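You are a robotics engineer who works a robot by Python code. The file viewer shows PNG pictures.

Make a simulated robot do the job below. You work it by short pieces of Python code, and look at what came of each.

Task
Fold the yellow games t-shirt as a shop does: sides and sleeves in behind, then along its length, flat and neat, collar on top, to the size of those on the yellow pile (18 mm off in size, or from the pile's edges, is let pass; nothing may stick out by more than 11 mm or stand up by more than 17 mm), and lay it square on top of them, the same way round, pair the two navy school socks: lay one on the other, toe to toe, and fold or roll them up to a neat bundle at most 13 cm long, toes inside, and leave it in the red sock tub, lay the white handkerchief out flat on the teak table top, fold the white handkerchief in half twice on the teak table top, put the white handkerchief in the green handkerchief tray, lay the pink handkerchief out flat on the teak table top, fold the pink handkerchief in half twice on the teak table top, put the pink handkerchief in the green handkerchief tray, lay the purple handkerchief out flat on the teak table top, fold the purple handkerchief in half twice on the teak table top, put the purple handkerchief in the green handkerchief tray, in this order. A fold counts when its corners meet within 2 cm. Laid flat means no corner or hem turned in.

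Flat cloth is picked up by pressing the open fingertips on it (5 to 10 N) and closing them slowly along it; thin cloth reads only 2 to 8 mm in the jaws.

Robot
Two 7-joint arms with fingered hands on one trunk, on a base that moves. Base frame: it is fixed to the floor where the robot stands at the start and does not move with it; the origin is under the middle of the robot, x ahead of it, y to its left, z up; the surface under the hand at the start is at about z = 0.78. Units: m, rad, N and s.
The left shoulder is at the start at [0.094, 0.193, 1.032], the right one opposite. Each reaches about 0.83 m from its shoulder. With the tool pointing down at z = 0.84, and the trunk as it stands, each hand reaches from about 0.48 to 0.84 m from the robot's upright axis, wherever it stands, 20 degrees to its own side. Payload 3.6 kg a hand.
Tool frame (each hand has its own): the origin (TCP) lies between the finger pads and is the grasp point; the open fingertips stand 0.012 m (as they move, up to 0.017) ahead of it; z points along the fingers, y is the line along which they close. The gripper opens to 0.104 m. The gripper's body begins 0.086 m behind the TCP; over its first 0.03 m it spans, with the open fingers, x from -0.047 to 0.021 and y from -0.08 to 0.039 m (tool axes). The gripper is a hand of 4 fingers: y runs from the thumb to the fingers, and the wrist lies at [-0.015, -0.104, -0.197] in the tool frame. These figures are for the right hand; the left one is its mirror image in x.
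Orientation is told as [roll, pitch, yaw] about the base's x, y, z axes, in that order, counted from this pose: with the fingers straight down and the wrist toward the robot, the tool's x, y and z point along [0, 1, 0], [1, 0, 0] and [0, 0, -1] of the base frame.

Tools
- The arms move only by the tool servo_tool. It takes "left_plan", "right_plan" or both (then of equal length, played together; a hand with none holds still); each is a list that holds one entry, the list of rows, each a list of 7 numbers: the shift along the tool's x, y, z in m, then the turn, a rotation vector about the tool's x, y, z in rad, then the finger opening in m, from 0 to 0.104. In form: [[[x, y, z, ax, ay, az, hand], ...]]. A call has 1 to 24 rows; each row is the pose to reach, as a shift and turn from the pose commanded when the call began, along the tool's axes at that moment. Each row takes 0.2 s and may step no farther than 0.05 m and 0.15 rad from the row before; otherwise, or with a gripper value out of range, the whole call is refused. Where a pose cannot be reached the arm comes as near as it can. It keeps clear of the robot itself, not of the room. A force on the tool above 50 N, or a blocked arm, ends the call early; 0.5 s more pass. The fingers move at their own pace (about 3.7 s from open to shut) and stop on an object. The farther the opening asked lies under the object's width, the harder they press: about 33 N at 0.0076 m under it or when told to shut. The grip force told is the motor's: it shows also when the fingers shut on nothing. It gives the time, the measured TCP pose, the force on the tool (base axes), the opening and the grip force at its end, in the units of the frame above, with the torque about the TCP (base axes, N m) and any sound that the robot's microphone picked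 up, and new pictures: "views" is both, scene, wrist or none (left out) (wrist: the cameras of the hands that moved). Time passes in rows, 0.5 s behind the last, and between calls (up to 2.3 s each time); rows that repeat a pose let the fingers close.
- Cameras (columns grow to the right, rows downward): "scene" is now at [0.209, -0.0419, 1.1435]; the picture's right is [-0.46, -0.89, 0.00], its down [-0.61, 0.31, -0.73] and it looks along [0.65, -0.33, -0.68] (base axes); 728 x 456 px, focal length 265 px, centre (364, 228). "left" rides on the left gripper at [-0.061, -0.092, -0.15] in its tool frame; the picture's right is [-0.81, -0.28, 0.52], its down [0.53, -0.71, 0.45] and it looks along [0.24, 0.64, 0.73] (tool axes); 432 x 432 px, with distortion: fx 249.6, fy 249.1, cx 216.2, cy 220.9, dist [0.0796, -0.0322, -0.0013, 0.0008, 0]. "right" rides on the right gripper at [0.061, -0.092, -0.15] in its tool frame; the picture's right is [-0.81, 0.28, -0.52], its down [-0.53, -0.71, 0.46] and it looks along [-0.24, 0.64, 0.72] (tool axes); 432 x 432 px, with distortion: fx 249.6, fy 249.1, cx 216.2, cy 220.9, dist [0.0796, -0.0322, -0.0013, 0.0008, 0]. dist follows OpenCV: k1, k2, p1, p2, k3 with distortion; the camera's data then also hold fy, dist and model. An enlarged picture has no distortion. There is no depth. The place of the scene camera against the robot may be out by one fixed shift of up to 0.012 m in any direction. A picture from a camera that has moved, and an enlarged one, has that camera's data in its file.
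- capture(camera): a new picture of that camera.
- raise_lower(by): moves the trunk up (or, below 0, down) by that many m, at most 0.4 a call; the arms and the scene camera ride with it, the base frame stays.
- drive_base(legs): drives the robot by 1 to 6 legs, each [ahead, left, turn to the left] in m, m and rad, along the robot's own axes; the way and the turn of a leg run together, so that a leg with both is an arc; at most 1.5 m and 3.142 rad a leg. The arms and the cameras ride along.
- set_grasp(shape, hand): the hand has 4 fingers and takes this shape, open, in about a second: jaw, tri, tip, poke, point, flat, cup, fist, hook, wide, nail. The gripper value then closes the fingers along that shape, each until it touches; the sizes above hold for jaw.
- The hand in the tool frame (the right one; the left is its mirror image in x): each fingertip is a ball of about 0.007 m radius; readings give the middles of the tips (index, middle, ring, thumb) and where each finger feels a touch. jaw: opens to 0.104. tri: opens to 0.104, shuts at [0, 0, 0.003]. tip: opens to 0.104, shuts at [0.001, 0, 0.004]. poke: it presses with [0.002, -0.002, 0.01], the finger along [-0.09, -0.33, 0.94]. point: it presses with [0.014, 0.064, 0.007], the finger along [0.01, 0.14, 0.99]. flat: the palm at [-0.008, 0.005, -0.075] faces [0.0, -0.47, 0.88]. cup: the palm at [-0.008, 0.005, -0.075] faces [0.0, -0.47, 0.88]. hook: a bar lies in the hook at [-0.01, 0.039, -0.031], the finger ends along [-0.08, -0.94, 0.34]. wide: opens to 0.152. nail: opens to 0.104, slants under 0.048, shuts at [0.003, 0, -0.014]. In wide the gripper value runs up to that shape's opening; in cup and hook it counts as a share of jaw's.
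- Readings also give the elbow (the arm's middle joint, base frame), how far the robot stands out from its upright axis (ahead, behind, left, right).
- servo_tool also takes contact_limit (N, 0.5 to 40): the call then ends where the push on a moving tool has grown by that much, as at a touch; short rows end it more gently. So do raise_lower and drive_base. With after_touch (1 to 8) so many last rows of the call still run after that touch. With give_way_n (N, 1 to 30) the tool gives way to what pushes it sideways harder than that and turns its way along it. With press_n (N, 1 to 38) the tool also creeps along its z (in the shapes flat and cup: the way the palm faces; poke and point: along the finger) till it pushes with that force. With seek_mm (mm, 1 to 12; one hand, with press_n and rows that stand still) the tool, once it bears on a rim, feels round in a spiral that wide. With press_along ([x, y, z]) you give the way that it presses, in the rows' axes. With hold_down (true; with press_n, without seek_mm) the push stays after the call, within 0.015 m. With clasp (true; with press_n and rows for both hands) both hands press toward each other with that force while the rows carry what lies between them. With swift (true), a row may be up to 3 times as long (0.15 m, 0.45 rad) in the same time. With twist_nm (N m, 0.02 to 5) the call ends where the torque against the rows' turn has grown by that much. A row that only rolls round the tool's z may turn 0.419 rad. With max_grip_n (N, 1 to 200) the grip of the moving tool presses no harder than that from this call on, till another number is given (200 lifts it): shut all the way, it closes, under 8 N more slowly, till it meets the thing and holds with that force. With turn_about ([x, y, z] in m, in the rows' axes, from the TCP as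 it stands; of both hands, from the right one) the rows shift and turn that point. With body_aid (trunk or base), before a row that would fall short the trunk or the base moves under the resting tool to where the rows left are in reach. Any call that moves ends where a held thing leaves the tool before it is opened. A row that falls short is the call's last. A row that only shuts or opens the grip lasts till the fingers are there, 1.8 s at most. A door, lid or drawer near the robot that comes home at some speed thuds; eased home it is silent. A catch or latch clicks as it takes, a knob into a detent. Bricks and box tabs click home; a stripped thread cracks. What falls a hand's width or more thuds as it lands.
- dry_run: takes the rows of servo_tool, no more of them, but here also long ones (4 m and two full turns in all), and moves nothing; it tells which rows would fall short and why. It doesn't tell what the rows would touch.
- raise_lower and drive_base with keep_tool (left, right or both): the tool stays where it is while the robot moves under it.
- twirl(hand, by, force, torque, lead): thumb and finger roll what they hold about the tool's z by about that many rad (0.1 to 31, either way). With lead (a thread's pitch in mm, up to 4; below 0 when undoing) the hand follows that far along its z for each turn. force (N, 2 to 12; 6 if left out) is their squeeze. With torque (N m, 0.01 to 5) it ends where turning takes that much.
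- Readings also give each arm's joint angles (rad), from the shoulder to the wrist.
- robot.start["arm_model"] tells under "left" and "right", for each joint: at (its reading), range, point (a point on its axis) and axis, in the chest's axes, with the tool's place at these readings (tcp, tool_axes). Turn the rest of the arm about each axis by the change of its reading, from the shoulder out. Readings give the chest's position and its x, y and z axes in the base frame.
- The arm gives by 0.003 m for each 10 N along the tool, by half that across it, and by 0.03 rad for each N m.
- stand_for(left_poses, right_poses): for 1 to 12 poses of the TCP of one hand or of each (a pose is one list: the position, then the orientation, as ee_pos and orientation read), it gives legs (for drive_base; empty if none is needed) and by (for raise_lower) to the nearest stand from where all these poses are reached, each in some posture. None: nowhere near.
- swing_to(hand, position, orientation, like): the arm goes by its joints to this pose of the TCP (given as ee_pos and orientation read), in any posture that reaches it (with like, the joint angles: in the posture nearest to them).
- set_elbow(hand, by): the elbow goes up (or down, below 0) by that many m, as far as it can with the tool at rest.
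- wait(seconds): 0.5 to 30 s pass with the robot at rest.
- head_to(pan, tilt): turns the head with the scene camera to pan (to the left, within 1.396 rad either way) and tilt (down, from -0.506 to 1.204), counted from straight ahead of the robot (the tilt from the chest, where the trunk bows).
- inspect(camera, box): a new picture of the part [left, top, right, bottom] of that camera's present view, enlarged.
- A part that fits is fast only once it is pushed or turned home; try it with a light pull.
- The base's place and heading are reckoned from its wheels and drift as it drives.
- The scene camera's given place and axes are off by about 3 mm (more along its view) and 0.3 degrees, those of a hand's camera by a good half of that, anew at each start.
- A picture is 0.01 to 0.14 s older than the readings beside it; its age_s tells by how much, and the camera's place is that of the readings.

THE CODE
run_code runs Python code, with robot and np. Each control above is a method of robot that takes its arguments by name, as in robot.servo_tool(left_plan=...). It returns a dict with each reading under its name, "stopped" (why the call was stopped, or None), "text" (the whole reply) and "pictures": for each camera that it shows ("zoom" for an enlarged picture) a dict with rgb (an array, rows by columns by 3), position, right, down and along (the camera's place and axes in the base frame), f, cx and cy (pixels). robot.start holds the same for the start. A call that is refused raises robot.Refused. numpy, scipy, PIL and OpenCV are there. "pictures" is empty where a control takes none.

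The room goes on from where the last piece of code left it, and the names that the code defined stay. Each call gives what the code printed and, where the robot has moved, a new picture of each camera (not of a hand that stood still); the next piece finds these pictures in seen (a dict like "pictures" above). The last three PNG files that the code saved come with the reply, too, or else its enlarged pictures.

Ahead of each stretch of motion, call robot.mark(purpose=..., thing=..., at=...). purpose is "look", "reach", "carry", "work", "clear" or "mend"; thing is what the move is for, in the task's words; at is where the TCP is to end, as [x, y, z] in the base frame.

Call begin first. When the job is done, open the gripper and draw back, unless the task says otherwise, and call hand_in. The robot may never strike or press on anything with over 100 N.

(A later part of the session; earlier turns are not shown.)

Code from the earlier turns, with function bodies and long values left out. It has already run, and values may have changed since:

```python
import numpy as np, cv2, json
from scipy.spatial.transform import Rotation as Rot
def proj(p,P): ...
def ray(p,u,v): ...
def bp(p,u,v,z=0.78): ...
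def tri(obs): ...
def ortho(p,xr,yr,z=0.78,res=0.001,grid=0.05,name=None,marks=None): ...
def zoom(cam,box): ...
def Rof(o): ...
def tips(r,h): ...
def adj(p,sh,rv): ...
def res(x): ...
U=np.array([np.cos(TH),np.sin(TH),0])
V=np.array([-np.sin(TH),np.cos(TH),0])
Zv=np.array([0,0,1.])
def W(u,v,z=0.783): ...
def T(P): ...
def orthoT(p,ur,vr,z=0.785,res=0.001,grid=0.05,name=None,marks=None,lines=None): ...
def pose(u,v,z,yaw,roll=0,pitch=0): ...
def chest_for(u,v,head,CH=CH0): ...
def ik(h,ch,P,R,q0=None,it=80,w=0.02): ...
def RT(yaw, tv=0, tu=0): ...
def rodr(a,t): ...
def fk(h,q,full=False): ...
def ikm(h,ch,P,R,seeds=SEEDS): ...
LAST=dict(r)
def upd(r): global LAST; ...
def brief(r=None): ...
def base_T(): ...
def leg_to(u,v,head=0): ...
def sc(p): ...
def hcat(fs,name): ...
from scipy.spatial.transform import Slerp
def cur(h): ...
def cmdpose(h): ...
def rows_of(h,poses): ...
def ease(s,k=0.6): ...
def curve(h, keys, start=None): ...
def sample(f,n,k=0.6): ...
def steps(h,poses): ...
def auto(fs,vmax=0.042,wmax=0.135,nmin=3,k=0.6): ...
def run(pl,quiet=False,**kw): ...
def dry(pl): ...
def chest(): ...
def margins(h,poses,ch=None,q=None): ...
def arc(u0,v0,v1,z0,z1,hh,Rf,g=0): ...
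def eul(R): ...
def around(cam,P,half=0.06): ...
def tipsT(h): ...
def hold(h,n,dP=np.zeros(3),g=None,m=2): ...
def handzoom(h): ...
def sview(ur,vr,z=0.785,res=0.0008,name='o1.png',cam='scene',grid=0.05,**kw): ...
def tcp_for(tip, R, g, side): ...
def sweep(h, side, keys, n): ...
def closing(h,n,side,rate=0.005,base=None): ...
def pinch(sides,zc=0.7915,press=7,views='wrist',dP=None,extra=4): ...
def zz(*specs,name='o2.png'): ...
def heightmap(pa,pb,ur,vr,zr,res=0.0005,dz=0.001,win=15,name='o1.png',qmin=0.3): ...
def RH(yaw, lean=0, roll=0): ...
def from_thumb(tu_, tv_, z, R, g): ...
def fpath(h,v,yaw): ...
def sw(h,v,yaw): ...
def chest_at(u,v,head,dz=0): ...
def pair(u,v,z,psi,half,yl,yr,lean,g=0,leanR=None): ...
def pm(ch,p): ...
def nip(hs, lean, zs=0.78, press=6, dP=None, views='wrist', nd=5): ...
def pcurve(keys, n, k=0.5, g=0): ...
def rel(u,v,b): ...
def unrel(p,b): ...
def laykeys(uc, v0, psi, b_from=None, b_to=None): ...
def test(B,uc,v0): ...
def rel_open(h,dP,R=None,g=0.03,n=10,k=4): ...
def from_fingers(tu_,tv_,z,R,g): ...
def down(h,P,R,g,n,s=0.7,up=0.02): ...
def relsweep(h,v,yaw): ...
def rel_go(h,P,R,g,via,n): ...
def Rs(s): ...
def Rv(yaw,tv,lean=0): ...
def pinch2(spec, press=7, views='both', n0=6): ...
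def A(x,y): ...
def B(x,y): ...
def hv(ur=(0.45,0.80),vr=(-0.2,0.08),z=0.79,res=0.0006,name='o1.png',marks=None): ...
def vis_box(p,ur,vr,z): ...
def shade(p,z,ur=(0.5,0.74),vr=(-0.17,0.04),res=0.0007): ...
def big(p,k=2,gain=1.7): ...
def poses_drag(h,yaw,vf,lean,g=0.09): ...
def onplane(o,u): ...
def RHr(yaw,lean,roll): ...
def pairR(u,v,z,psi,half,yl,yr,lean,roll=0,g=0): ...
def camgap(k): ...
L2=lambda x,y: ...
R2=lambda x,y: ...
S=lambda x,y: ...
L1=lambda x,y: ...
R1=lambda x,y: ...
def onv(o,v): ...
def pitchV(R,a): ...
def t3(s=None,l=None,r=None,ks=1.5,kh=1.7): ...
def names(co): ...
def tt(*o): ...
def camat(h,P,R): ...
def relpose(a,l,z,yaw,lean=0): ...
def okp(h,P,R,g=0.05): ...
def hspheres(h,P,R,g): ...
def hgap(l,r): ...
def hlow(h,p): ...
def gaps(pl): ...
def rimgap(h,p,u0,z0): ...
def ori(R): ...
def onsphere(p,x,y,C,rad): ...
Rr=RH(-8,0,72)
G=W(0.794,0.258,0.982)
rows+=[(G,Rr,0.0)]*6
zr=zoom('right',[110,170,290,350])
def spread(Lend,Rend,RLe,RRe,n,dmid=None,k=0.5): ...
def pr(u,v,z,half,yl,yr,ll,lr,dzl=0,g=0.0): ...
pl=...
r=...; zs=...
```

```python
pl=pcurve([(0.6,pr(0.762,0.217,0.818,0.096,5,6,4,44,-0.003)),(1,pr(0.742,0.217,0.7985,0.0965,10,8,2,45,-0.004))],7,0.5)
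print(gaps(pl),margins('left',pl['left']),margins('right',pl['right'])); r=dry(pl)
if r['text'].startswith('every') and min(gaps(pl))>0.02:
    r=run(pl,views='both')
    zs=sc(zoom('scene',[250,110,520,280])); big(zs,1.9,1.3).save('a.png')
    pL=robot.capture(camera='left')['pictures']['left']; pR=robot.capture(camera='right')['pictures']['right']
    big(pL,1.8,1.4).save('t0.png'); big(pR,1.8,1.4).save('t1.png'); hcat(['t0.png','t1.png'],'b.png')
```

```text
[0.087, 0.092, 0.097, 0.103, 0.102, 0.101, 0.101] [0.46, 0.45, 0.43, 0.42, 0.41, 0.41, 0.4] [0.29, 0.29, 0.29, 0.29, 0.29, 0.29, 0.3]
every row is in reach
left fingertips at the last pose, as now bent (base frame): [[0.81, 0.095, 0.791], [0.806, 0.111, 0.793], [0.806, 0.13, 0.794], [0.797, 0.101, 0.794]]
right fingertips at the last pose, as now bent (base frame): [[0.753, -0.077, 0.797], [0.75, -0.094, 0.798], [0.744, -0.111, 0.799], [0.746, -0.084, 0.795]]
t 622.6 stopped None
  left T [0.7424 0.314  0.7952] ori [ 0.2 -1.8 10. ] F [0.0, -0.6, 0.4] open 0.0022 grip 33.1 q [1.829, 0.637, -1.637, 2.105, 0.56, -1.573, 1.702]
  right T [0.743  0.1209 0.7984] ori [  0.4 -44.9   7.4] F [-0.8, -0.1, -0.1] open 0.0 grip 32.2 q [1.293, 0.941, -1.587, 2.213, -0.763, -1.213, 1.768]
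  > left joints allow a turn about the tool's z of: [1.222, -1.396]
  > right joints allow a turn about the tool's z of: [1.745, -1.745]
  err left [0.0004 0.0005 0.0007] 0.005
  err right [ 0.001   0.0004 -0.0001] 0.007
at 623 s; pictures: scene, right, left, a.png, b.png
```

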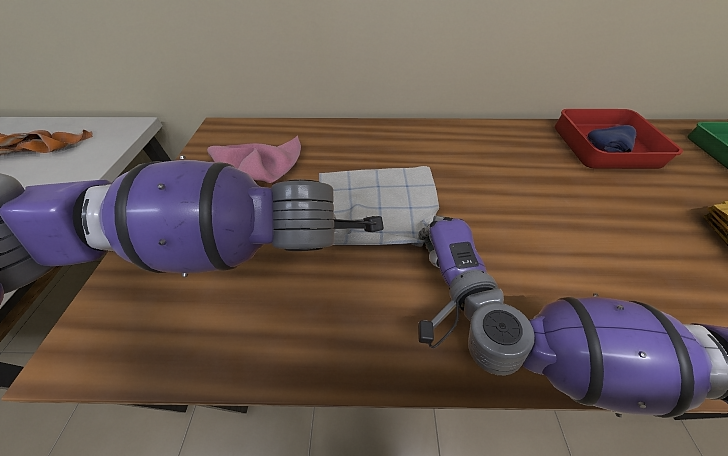

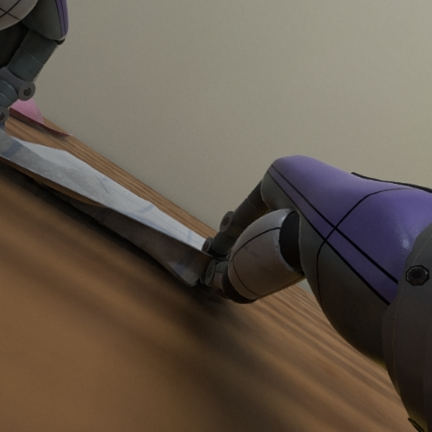

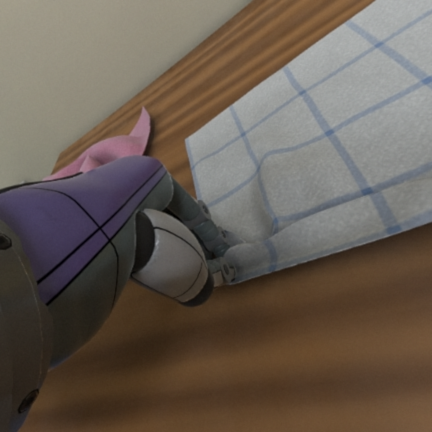

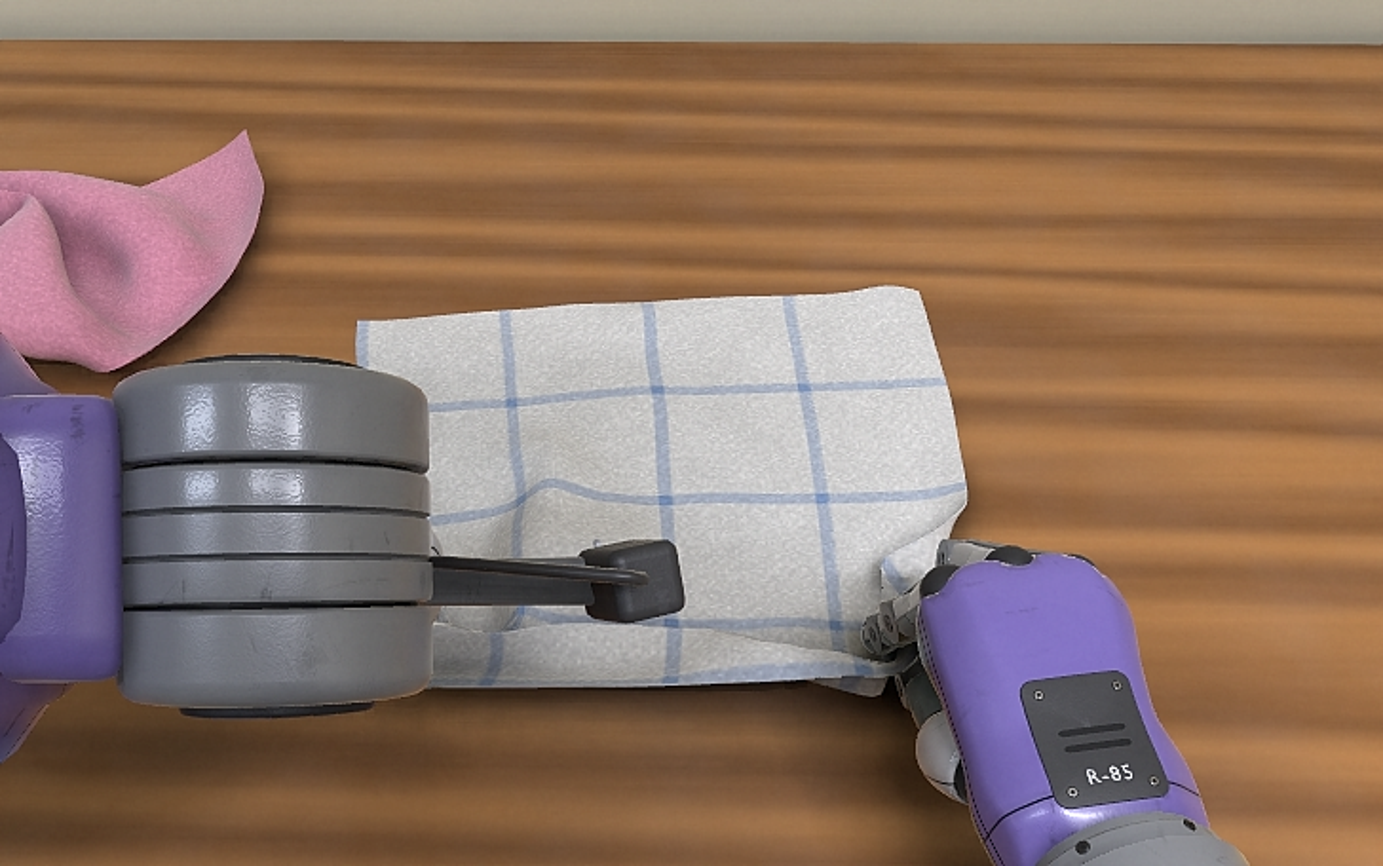

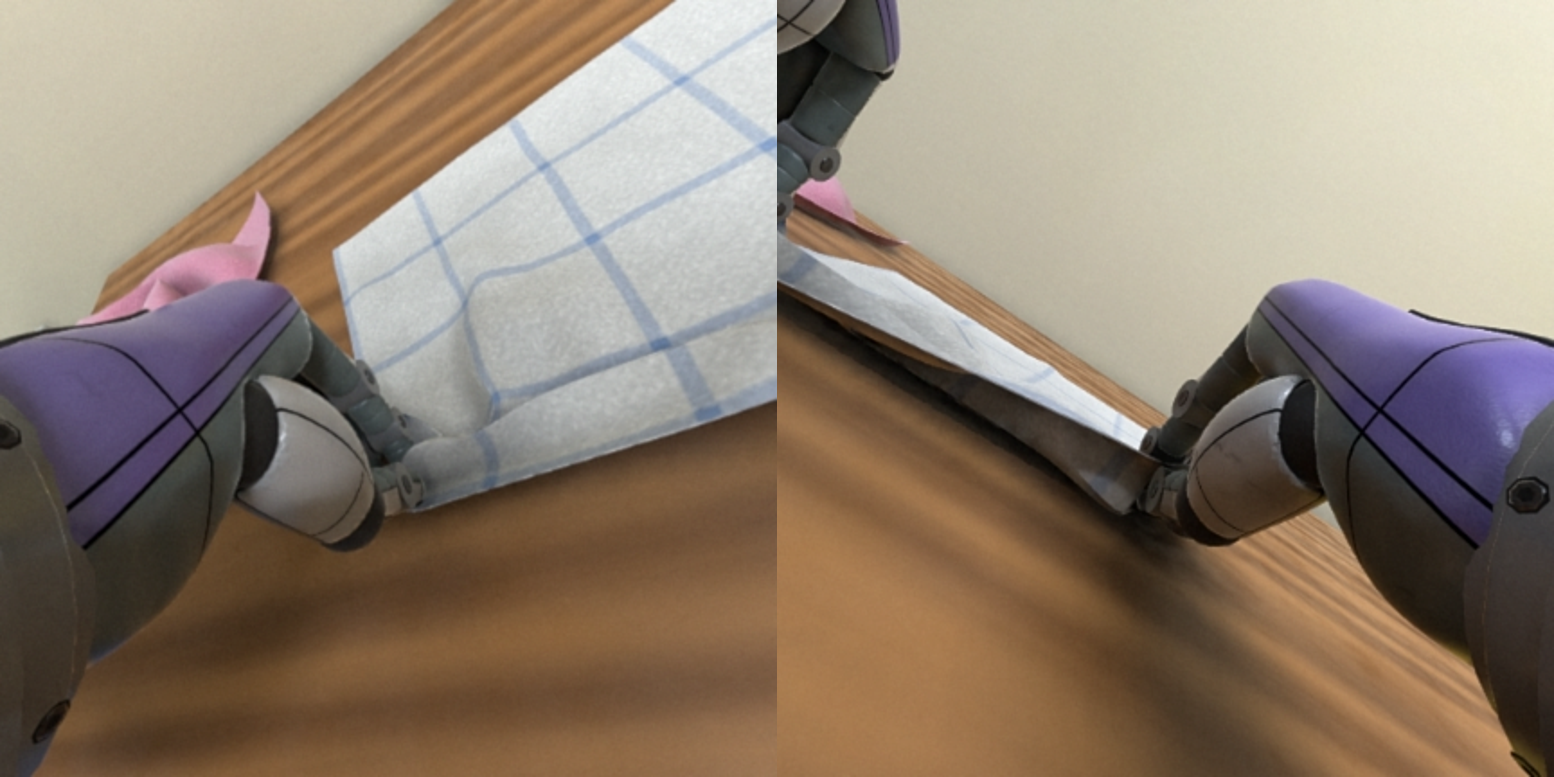

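```python
Pl,Rl=cur('left'); Pr,Rr=cur('right')
L=[(Pl+V*0.001*i-Zv*0.0003*i,Rl,g) for i,g in enumerate((0.013,0.019,0.025,0.031,0.034))]
Rw=[(Pr+Zv*(g-0.002)/2*np.sin(np.radians(45))-U*0.002*i-V*0.001*i,Rr,g) for i,g in enumerate((0.013,0.016,0.019,0.022,0.022))]
L+=sample(curve('left',[(0.35,L[-1][0]+Zv*0.025+V*0.012,Rl,0.034),(1,W(0.80,0.43,0.875),RH(-20,0),0.03)],start=L[-1]),9)
Rw+=sample(curve('right',[(0.4,Rw[-1][0]-U*0.022-V*0.028+Zv*0.004,RH(12,40),0.024),(0.7,W(0.745,0.045,0.845),RH(20,24),0.03),(1,W(0.80,0.01,0.875),RH(25,8),0.03)],start=Rw[-1]),9)
pl={'left':L,'right':Rw}; print(steps('right',Rw),[hlow('right',p) for p in Rw]); r=dry(pl)
if r['text'].startswith('every'):
    robot.mark(purpose='clear',thing='white handkerchief',at=list(map(float,Rw[-1][0])))
    r=run(pl,views='both')
    zs=sc(zoom('scene',[270,140,490,280])); big(zs,1.9,1.3).save('a.png')
```

```text
(np.float64(0.03513141194619592), np.float64(0.1545839861195095)) [0.783, 0.783, 0.783, 0.783, 0.783, 0.783, 0.783, 0.785, 0.788, 0.806, 0.827, 0.843, 0.854, 0.861]
every row is in reach
left fingertips at the last pose, as now bent (base frame): [[0.892, 0.187, 0.871], [0.896, 0.203, 0.873], [0.905, 0.22, 0.874], [0.884, 0.198, 0.874]]
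right fingertips at the last pose, as now bent (base frame): [[0.774, -0.198, 0.872], [0.776, -0.217, 0.873], [0.777, -0.233, 0.876], [0.769, -0.208, 0.873]]
Traceback (most recent call last):
  File "code260", line 9, in <module>
    r=run(pl,views='both')
  File "code15", line 40, in run
    r=upd(robot.servo_tool(**a,**kw))
          ~~~~~~~~~~~~~~~~^^^^^^^^^^
Refused: row 10 steps farther than a row can; nothing moved
at 623 s; pictures: scene
```

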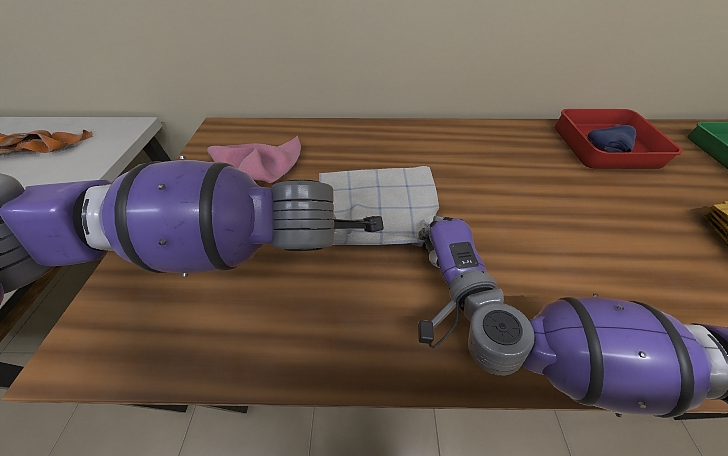

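```python
L=L[:5]; Rw=Rw[:5]
L+=sample(curve('left',[(0.35,L[-1][0]+Zv*0.025+V*0.012,Rl,0.034),(1,W(0.80,0.43,0.875),RH(-20,0),0.03)],start=L[-1]),10,0.4)
Rw+=sample(curve('right',[(0.4,Rw[-1][0]-U*0.022-V*0.028+Zv*0.004,RH(12,40),0.024),(0.7,W(0.745,0.045,0.845),RH(20,24),0.03),(1,W(0.80,0.01,0.875),RH(25,8),0.03)],start=Rw[-1]),10,0.4)
pl={'left':L,'right':Rw}; print(steps('right',Rw),steps('left',L))
r=run(pl,views='both')
zs=sc(zoom('scene',[270,140,490,280])); big(zs,1.9,1.3).save('a.png')
```

```text
(np.float64(0.030541294304491085), np.float64(0.12667987896841668)) (np.float64(0.02505996745900381), np.float64(0.09824631128894545))
t 626.1 stopped None
  left T [0.8003 0.4295 0.8751] ori [  0.1  -0.3 -20.1] F [-0.3, -0.4, 0.1] open 0.03 grip 0.2 q [2.037, 1.058, -1.566, 1.955, 1.1, -0.979, 0.688]
  right T [0.7996 0.0099 0.8754] ori [-0.2 -8.2 25.3] F [-0.9, -0.5, -0.1] open 0.0305 grip 0.0 q [2.108, 1.201, -1.71, 1.963, 1.14, -0.695, 0.51]
  > left joints allow a turn about the tool's z of: [3.142, -2.618]
  > right joints allow a turn about the tool's z of: [2.618, -3.142]
  err left [ 0.0003 -0.0005  0.0001] 0.006
  err right [-0.0004 -0.0001  0.0004] 0.007
at 626 s; pictures: scene, right, left, a.png
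```

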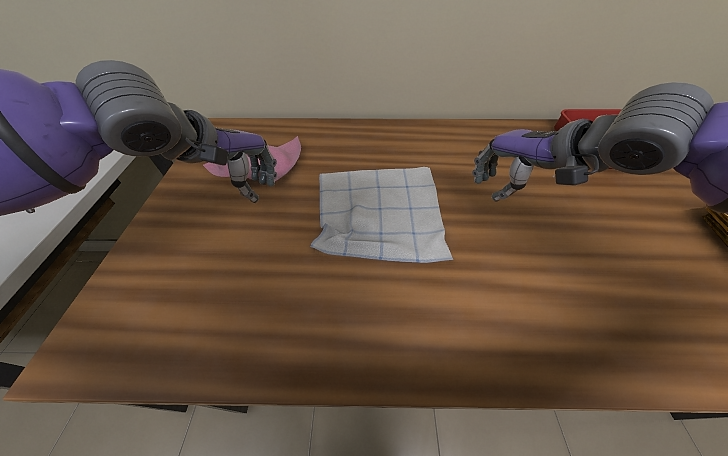

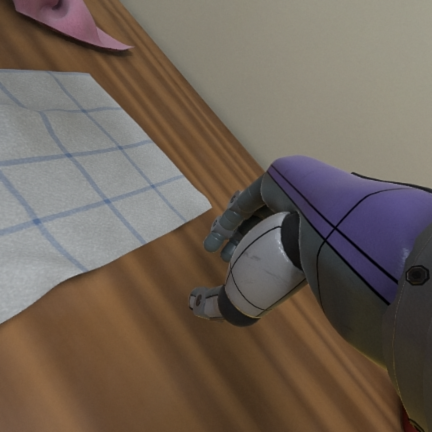

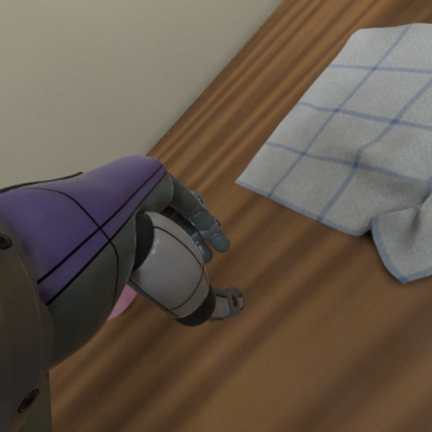

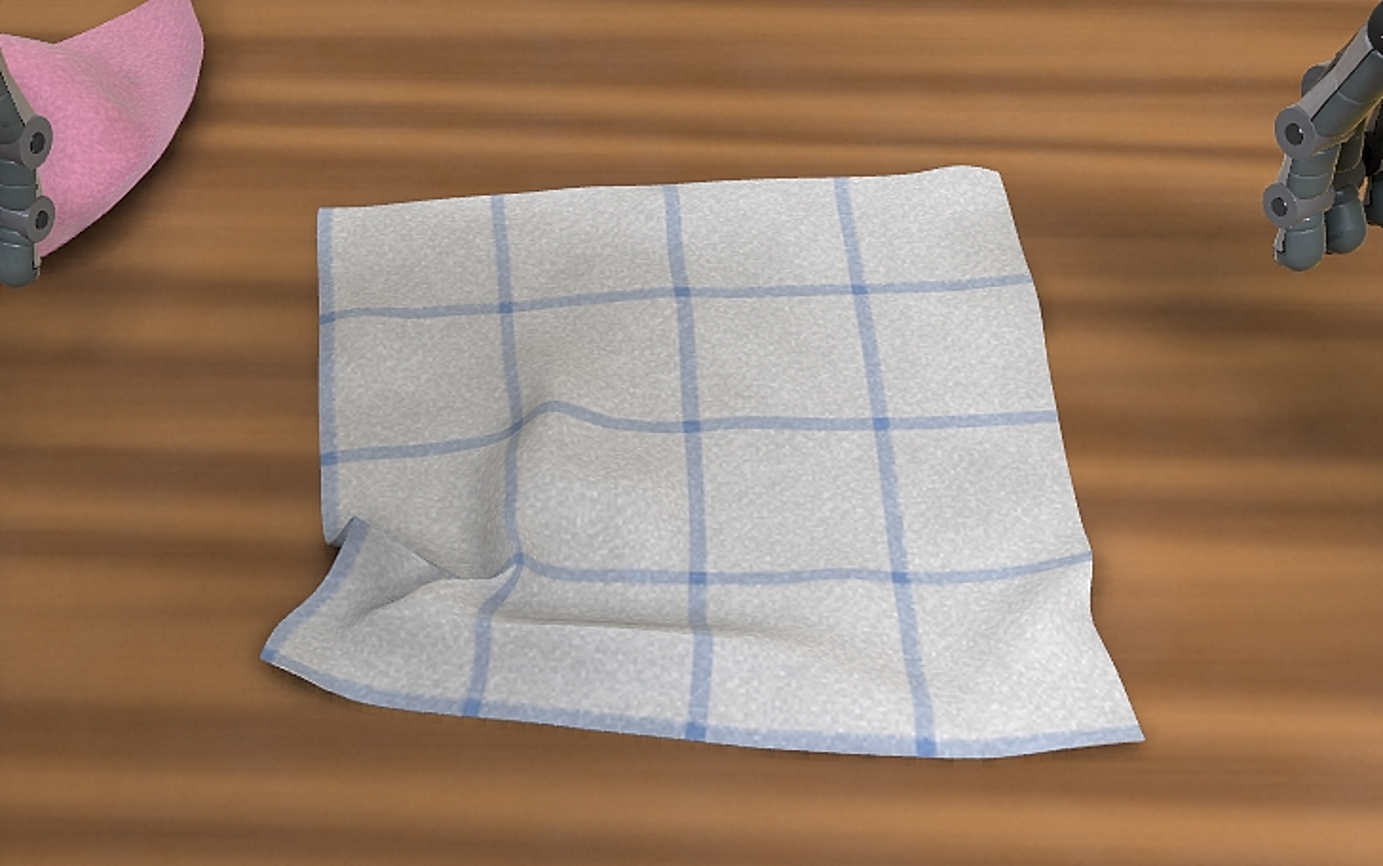

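```python
def cpts(p,k,z=0.783,**kw):
    o={n:T(bp(p,x/k,y/k,z))[:2] for n,(x,y) in kw.items()}; print({n:np.round(v,4).tolist() for n,v in o.items()}); return o
o=cpts(zs,1.9,FL=(318,208),FR=(1000,172),NR=(1143,740),NL=(261,657),L2=(322,460),N1=(470,714))
print(np.linalg.norm(o['FL']-o['FR']),np.linalg.norm(o['FR']-o['NR']),np.linalg.norm(o['NL']-o['NR']),np.linalg.norm(o['NL']-o['FL']))
hv((0.66,1.0),(0.05,0.39),z=0.783,res=0.0007)
```

```text
{'FL': [0.9563, 0.3455], 'FR': [0.9748, 0.0697], 'NR': [0.7053, 0.0706], 'NL': [0.7394, 0.3435], 'L2': [0.8223, 0.3317], 'N1': [0.7172, 0.2764]}
0.2764530983203821 0.26957753510406607 0.27500881507318614 0.21692255602989202
at 626 s; pictures: o1.png
```

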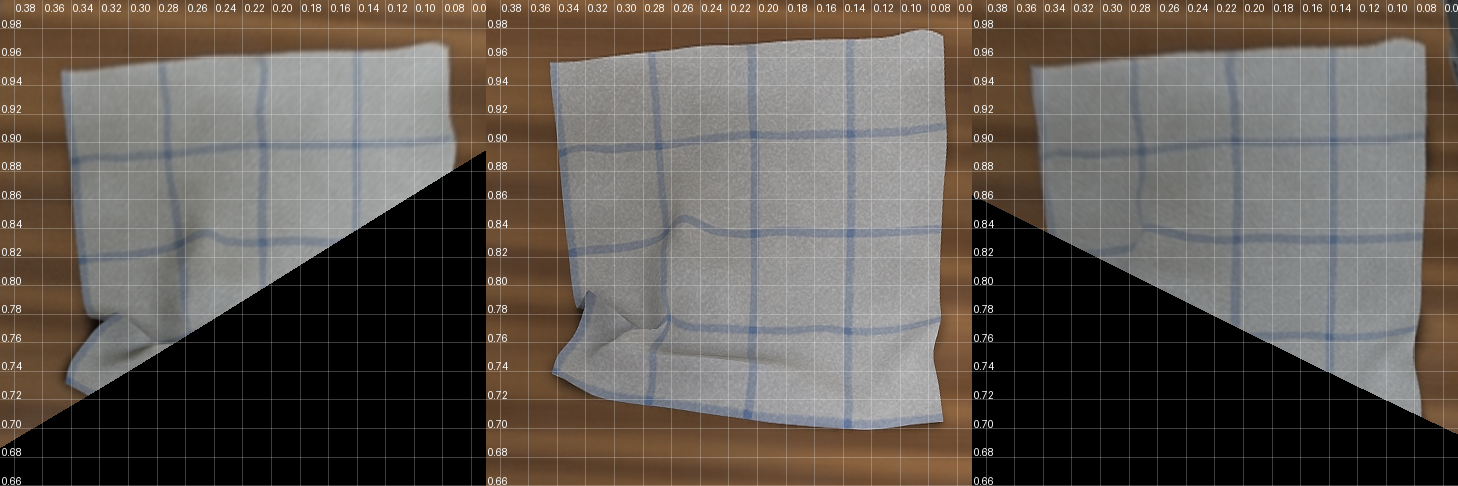

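```python
def drag(h,side,p0,p1,R,g,z=0.7872,zh=0.03,n=6,end=None,nup=5):
    a=tcp_for(W(*p0,z),R,g,side); b=tcp_for(W(*p1,z),R,g,side)
    rows=auto({h:curve(h,[(0.75,a+Zv*zh,R,g),(1,a,R,g)])})[h]
    rows+=[(a+(b-a)*ease((i+1)/n,0.6),R,g) for i in range(n)]
    if end is not None: rows+=sample(curve(h,[(0.3,b+Zv*0.025,R,g),(1,*end)],start=(b,R,g)),nup,0.4)
    return rows
Rl=RH(-45,14)
rows=drag('left',-1,(0.736,0.324),(0.697,0.329),Rl,0.022,end=(W(0.80,0.385,0.865),RH(-22,4),0.026),nup=7)
print(steps('left',rows),margins('left',rows)); r=dry({'left':rows})
if r['text'].startswith('every'):
    robot.mark(purpose='work',thing='white handkerchief',at=list(map(float,W(0.71,0.317,0.795))))
    r=run({'left':rows},views='both')
    zs=sc(zoom('scene',[270,140,490,280])); big(zs,1.9,1.3).save('a.png')
```

```text
(np.float64(0.0380598922754959), np.float64(0.12596451756327864)) [0.5, 0.43, 0.39, 0.38, 0.4, 0.43, 0.45, 0.43, 0.4, 0.37, 0.34, 0.32, 0.3, 0.29, 0.27, 0.24, 0.26, 0.33, 0.42, 0.51]
every row is in reach
left fingertips at the last pose, as now bent (base frame): [[0.888, 0.138, 0.862], [0.898, 0.151, 0.862], [0.909, 0.163, 0.866], [0.857, 0.169, 0.86]]
t 630.6 stopped None
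  left T [0.8006 0.3858 0.8644] ori [ -0.2  -3.9 -21.8] F [0.0, -0.3, 0.1] open 0.0244 grip 0.0 q [1.965, 0.984, -1.532, 1.997, 0.949, -0.969, 0.812]
  right T [0.7997 0.0102 0.8753] ori [-0.2 -8.3 25.2] F [-1.0, -0.4, -0.1] open 0.0305 grip 0.1 q [2.11, 1.201, -1.707, 1.967, 1.138, -0.698, 0.513]
  > left joints allow a turn about the tool's z of: [3.316, -2.443]
  err left [ 0.0006  0.0008 -0.0006] 0.005
at 631 s; pictures: scene, left, a.png
```

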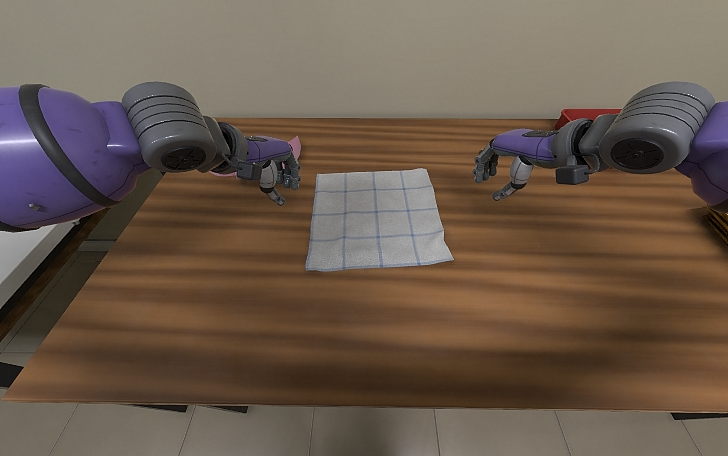

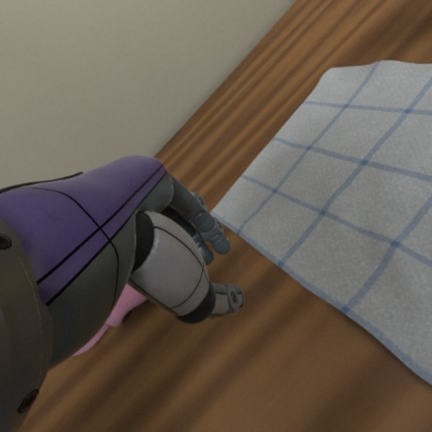

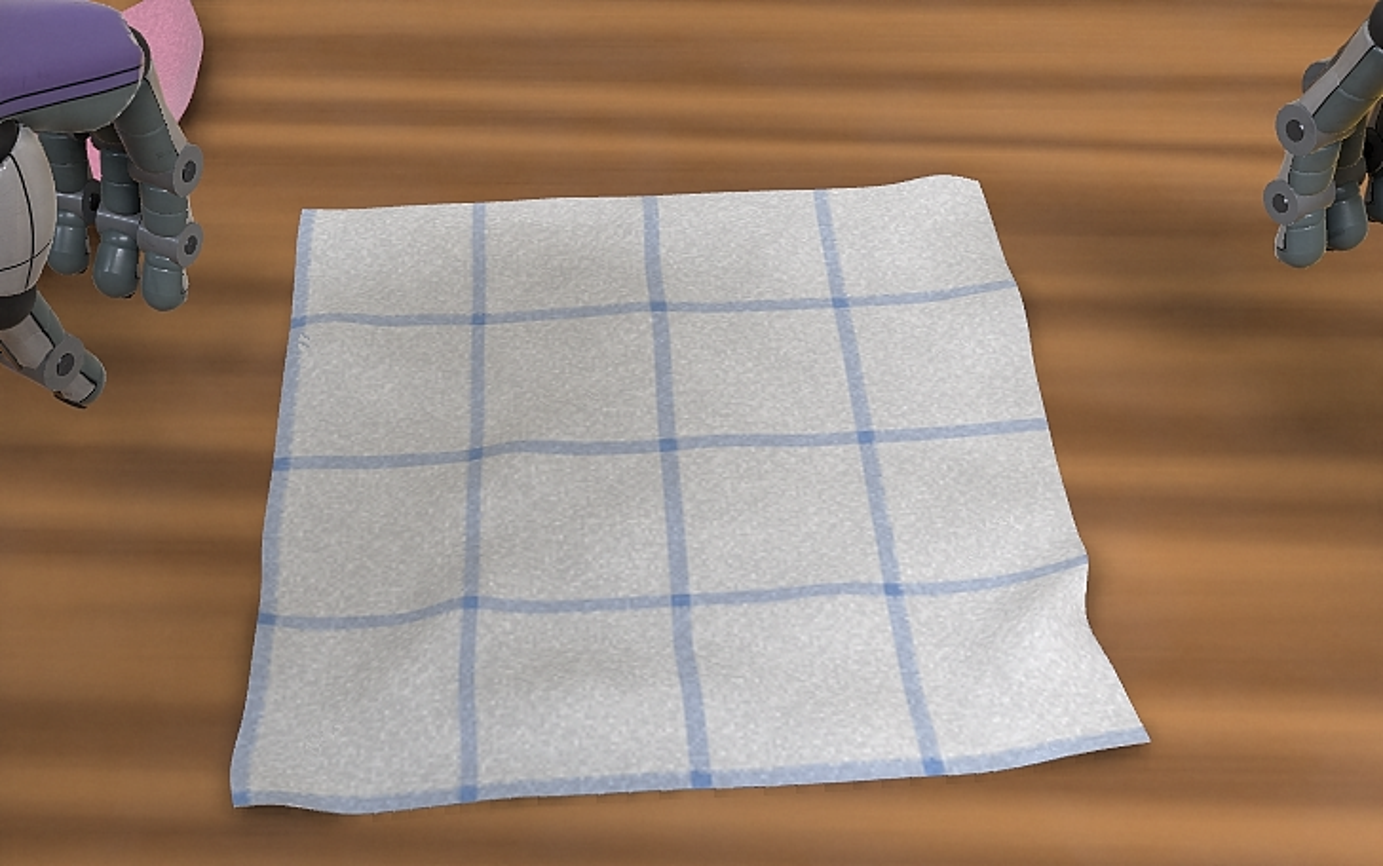

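```python
o=cpts(zs,1.9,FL=(302,209),FR=(978,181),NR=(1149,742),NL=(233,806))
print(np.linalg.norm(o['FL']-o['FR']),np.linalg.norm(o['FR']-o['NR']),np.linalg.norm(o['NL']-o['NR']),np.linalg.norm(o['NL']-o['FL']))
hv((0.66,1.0),(0.05,0.39),z=0.782,res=0.0007)
```

```text
{'FL': [0.9541, 0.3515], 'FR': [0.9676, 0.0802], 'NR': [0.7038, 0.0697], 'NL': [0.6852, 0.3454]}
0.27163891372131327 0.26400987189493536 0.2763581043524816 0.26895673752631666
at 631 s; pictures: o1.png
```

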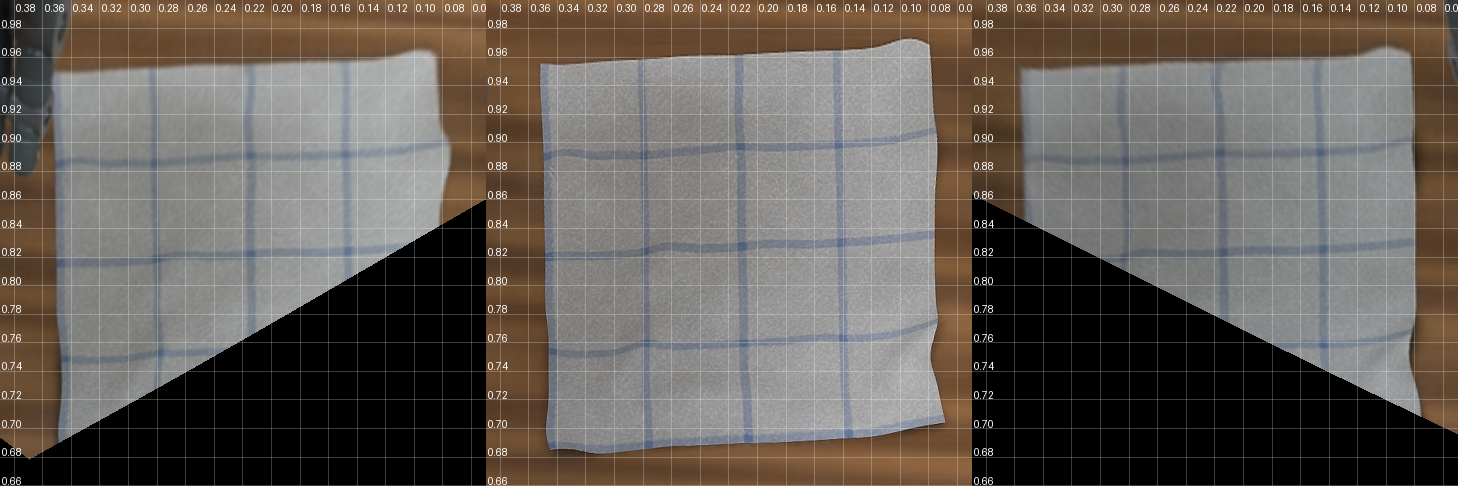

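```python
def Wp(p,z): return W(p[0],p[1],z)
def inset(C,ea,eb,a,b):
    # from corner C, a along unit direction to ea, b along unit direction to eb
    C,ea,eb=map(np.array,(C,ea,eb)); return C+a*(ea-C)/np.linalg.norm(ea-C)+b*(eb-C)/np.linalg.norm(eb-C)
FL,FR,NR,NL=map(np.array,[(0.951,0.353),(0.963,0.080),(0.699,0.071),(0.682,0.347)])
g0=0.023
gl=inset(FL,NL,FR,0.009+(g0+0.014)/2,0.024); gr=inset(FR,NR,FL,0.009+(g0+0.014)/2,0.024)
el=inset(NL,FL,NR,0.038,0.024); er=inset(NR,FR,NL,0.038,0.024)
print(gl,gr,el,er)
for yw in (0,12,25,35):
    print(yw,[ (ln,margins('left',[(Wp(el+[du,0],0.80),RH(-yw,ln),0)])[0],margins('right',[(Wp(er+[du,0],0.80),RH(yw,ln),0)])[0]) for du,ln in ((0,42),(-0.02,20),(-0.05,5))])
Rl=RH(2.5,0); Rr=RH(2.5,0)
pl=auto({'left':curve('left',[(0.75,Wp(gl,0.835),Rl,g0),(1,Wp(gl,0.803),Rl,g0)]),'right':curve('right',[(0.75,Wp(gr,0.835),Rr,g0),(1,Wp(gr,0.803),Rr,g0)])},vmax=0.035)
print(len(pl['left']),min(gaps(pl))); r=dry(pl)
if r['text'].startswith('every'):
    robot.mark(purpose='reach',thing='white handkerchief',at=list(map(float,Wp(gr,0.791))))
    r=run(pl,views='both')
    mk=[tuple(t[:2]) for h in('left','right') for t in tipsT(h)]
    hv((0.86,1.0),(0.04,0.39),z=0.782,res=0.0007,marks=mk)
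```

```text
[0.92456077 0.32840992] [0.93446204 0.10303989] [0.72146602 0.32389277] [0.73550247 0.09624931]
0 [(42, 0.25, 0.25), (20, 0.13, 0.13), (5, 0.1, 0.1)]
12 [(42, 0.23, 0.26), (20, 0.11, 0.14), (5, 0.09, 0.12)]
25 [(42, 0.26, 0.32), (20, 0.14, 0.2), (5, 0.11, 0.16)]
35 [(42, 0.32, 0.41), (20, 0.19, 0.27), (5, 0.15, 0.21)]
10 0.06
every row is in reach
left fingertips at the last pose, as now bent (base frame): [[0.996, 0.057, 0.799], [1.0, 0.073, 0.799], [1.004, 0.089, 0.803], [0.958, 0.072, 0.8]]
right fingertips at the last pose, as now bent (base frame): [[0.949, -0.152, 0.799], [0.946, -0.169, 0.799], [0.943, -0.185, 0.803], [0.905, -0.147, 0.8]]
t 632.9 stopped None
  left T [0.9238 0.3275 0.8028] ori [0.  0.  2.3] F [0.0, -0.2, 0.4] open 0.0222 grip 0.0 q [1.906, 0.449, -1.543, 1.307, 0.822, -1.091, 1.091]
  right T [0.9348 0.1024 0.802 ] ori [-0.1  0.1  2.4] F [-1.0, -0.6, 0.1] open 0.0253 grip 0.1 q [1.998, 0.518, -1.698, 1.253, 1.0, -0.899, 0.932]
  > left joints allow a turn about the tool's z of: [1.396, -1.222]
  > right joints allow a turn about the tool's z of: [1.222, -1.047]
  err left [-0.0008 -0.0009 -0.0002] 0.003
  err right [ 0.0003 -0.0007 -0.001 ] 0.003
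at 633 s; pictures: scene, right, left, o1.png
```

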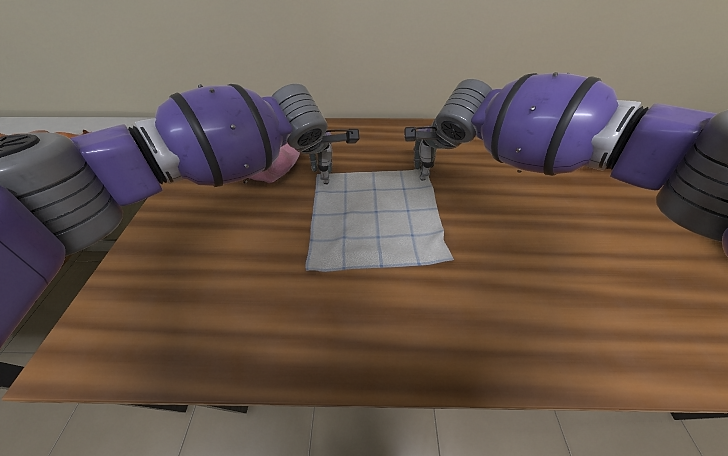

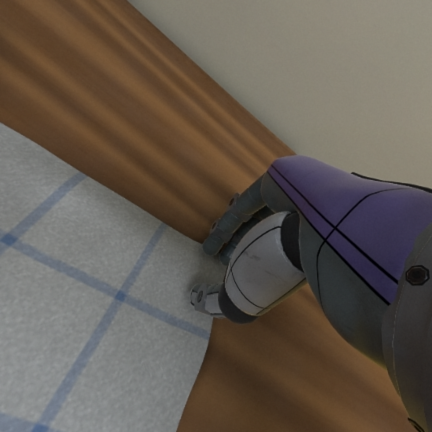

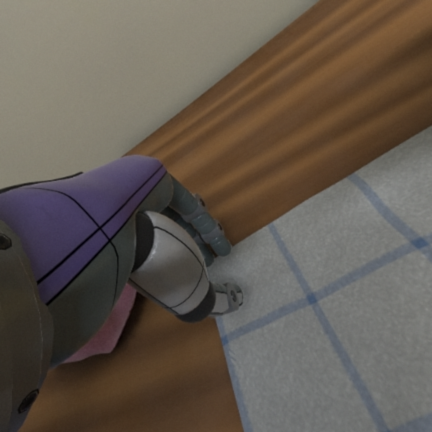

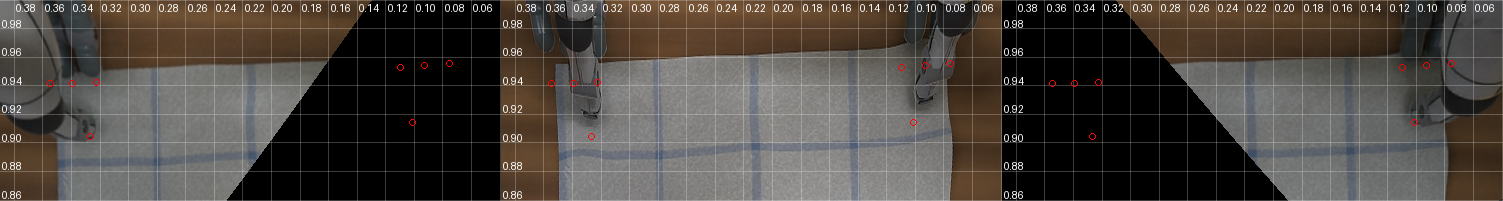

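```python
r=pinch({'left':-1,'right':-1},zc=0.7905,press=6,views='both',extra=3)
zr=zoom('right',[130,190,290,350]); zl=zoom('left',[142,190,302,350]); big(zl,1.8,1.5).save('t0.png'); big(zr,1.8,1.5).save('t1.png'); hcat(['t0.png','t1.png'],'b.png')
zs=sc(zoom('scene',[270,140,490,280])); big(zs,1.9,1.3).save('a.png')
```

```text
t 635.1 stopped stopped in row 9 (left hand): the held thing left the tool; the commanded pose is now the measured one
  left T [0.9183 0.3265 0.7918] ori [-0.2 -0.1  2.3] F [-1.5, 0.3, 5.3] open 0.001 grip 0.0 q [1.878, 0.452, -1.539, 1.321, 0.792, -1.084, 1.112]
  right T [0.93   0.1025 0.791 ] ori [ 0.1 -0.3  2.3] F [-0.9, -0.8, 1.6] open 0.0071 grip 32.6 q [1.97, 0.527, -1.693, 1.271, 0.96, -0.888, 0.962]
  > left_touch: [-, -, -, [-0.0029, -0.011, 0.012]]
  > left joints allow a turn about the tool's z of: [1.396, -1.222]
  > right joints allow a turn about the tool's z of: [1.396, -1.047]
  > stopped in row 9 (left hand): the held thing left the tool; the commanded pose is now the measured one
  err left [ 0.0107 -0.0003  0.0013] 0.004
  err right [0.0128 0.0009 0.0005] 0.008
at 637 s; pictures: scene, right, left, b.png, a.png
```

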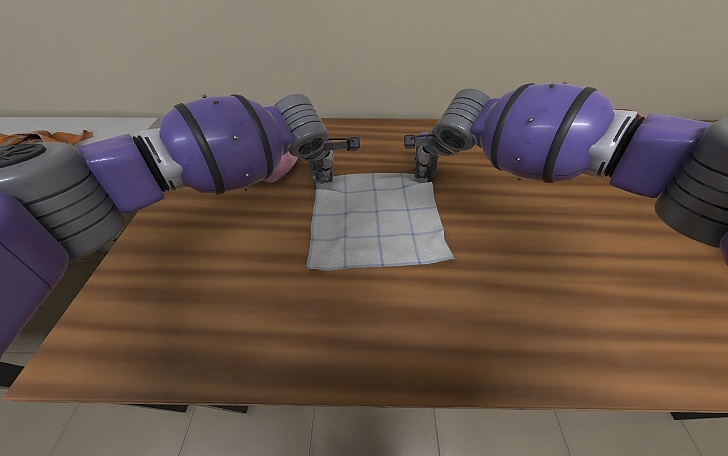

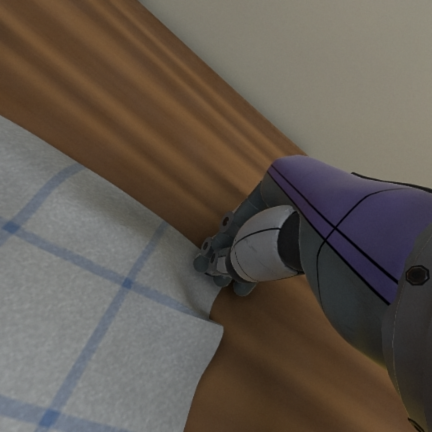

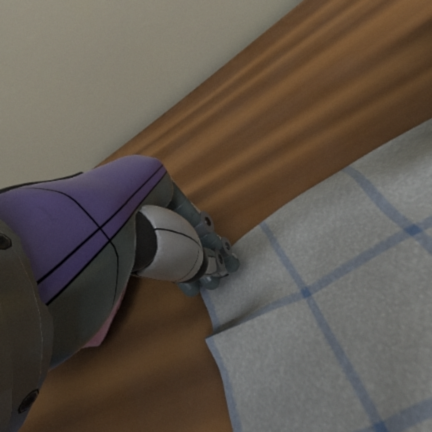

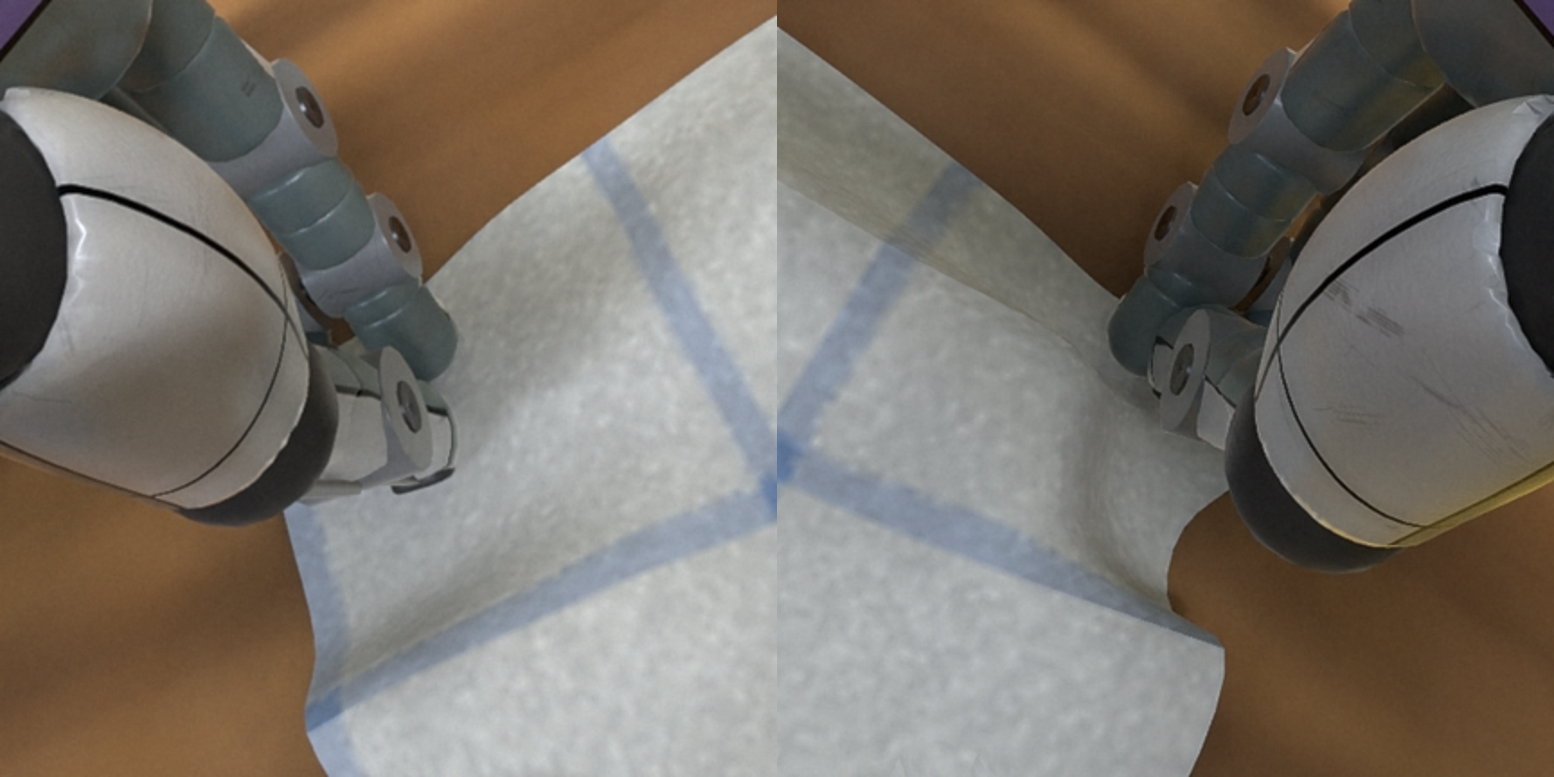

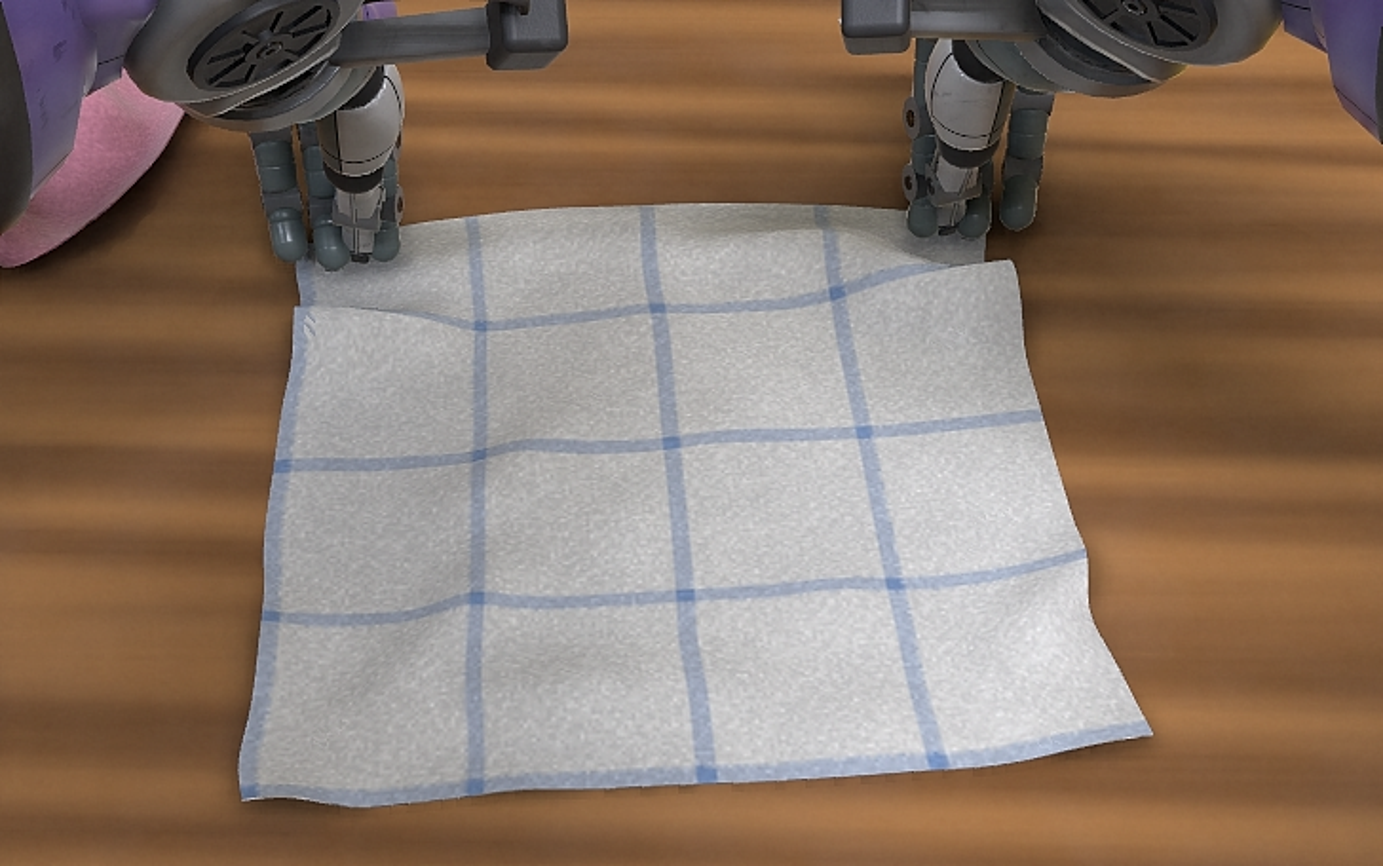

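```python
brief(LAST)
for h in('left','right'): print(h,np.round(tipsT(h),4))
pL=robot.capture(camera='left')['pictures']['left']; pR=robot.capture(camera='right')['pictures']['right']
big(pL,2,1.2).save('a.png'); big(pR,2,1.2).save('b.png'); hcat(['a.png','b.png'],'o2.png')
sview((0.62,1.02),(0.0,0.42),z=0.783,res=0.0005,name='o1.png',grid=0.02)
```

```text
t 635.1 stopped stopped in row 9 (left hand): the held thing left the tool; the commanded pose is now the measured one
  left T [0.9183 0.3265 0.7918] ori [-0.2 -0.1  2.3] F [-1.5, 0.3, 5.3] open 0.001 grip 0.0 q [1.878, 0.452, -1.539, 1.321, 0.792, -1.084, 1.112]
  right T [0.93   0.1025 0.791 ] ori [ 0.1 -0.3  2.3] F [-0.9, -0.8, 1.6] open 0.0071 grip 32.6 q [1.97, 0.527, -1.693, 1.271, 0.96, -0.888, 0.962]
  > left_touch: [-, -, -, [-0.0029, -0.011, 0.012]]
  > left joints allow a turn about the tool's z of: [1.396, -1.222]
  > right joints allow a turn about the tool's z of: [1.396, -1.047]
  > stopped in row 9 (left hand): the held thing left the tool; the commanded pose is now the measured one
left [[0.9293 0.3208 0.7884]
 [0.9246 0.3376 0.7875]
 [0.9234 0.3532 0.7918]
 [0.9111 0.3264 0.7894]]
right [[0.9382 0.1068 0.7878]
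 [0.9369 0.0914 0.7903]
 [0.9378 0.0746 0.7913]
 [0.9345 0.102  0.7952]]
at 641 s; pictures: o2.png, o1.png
```

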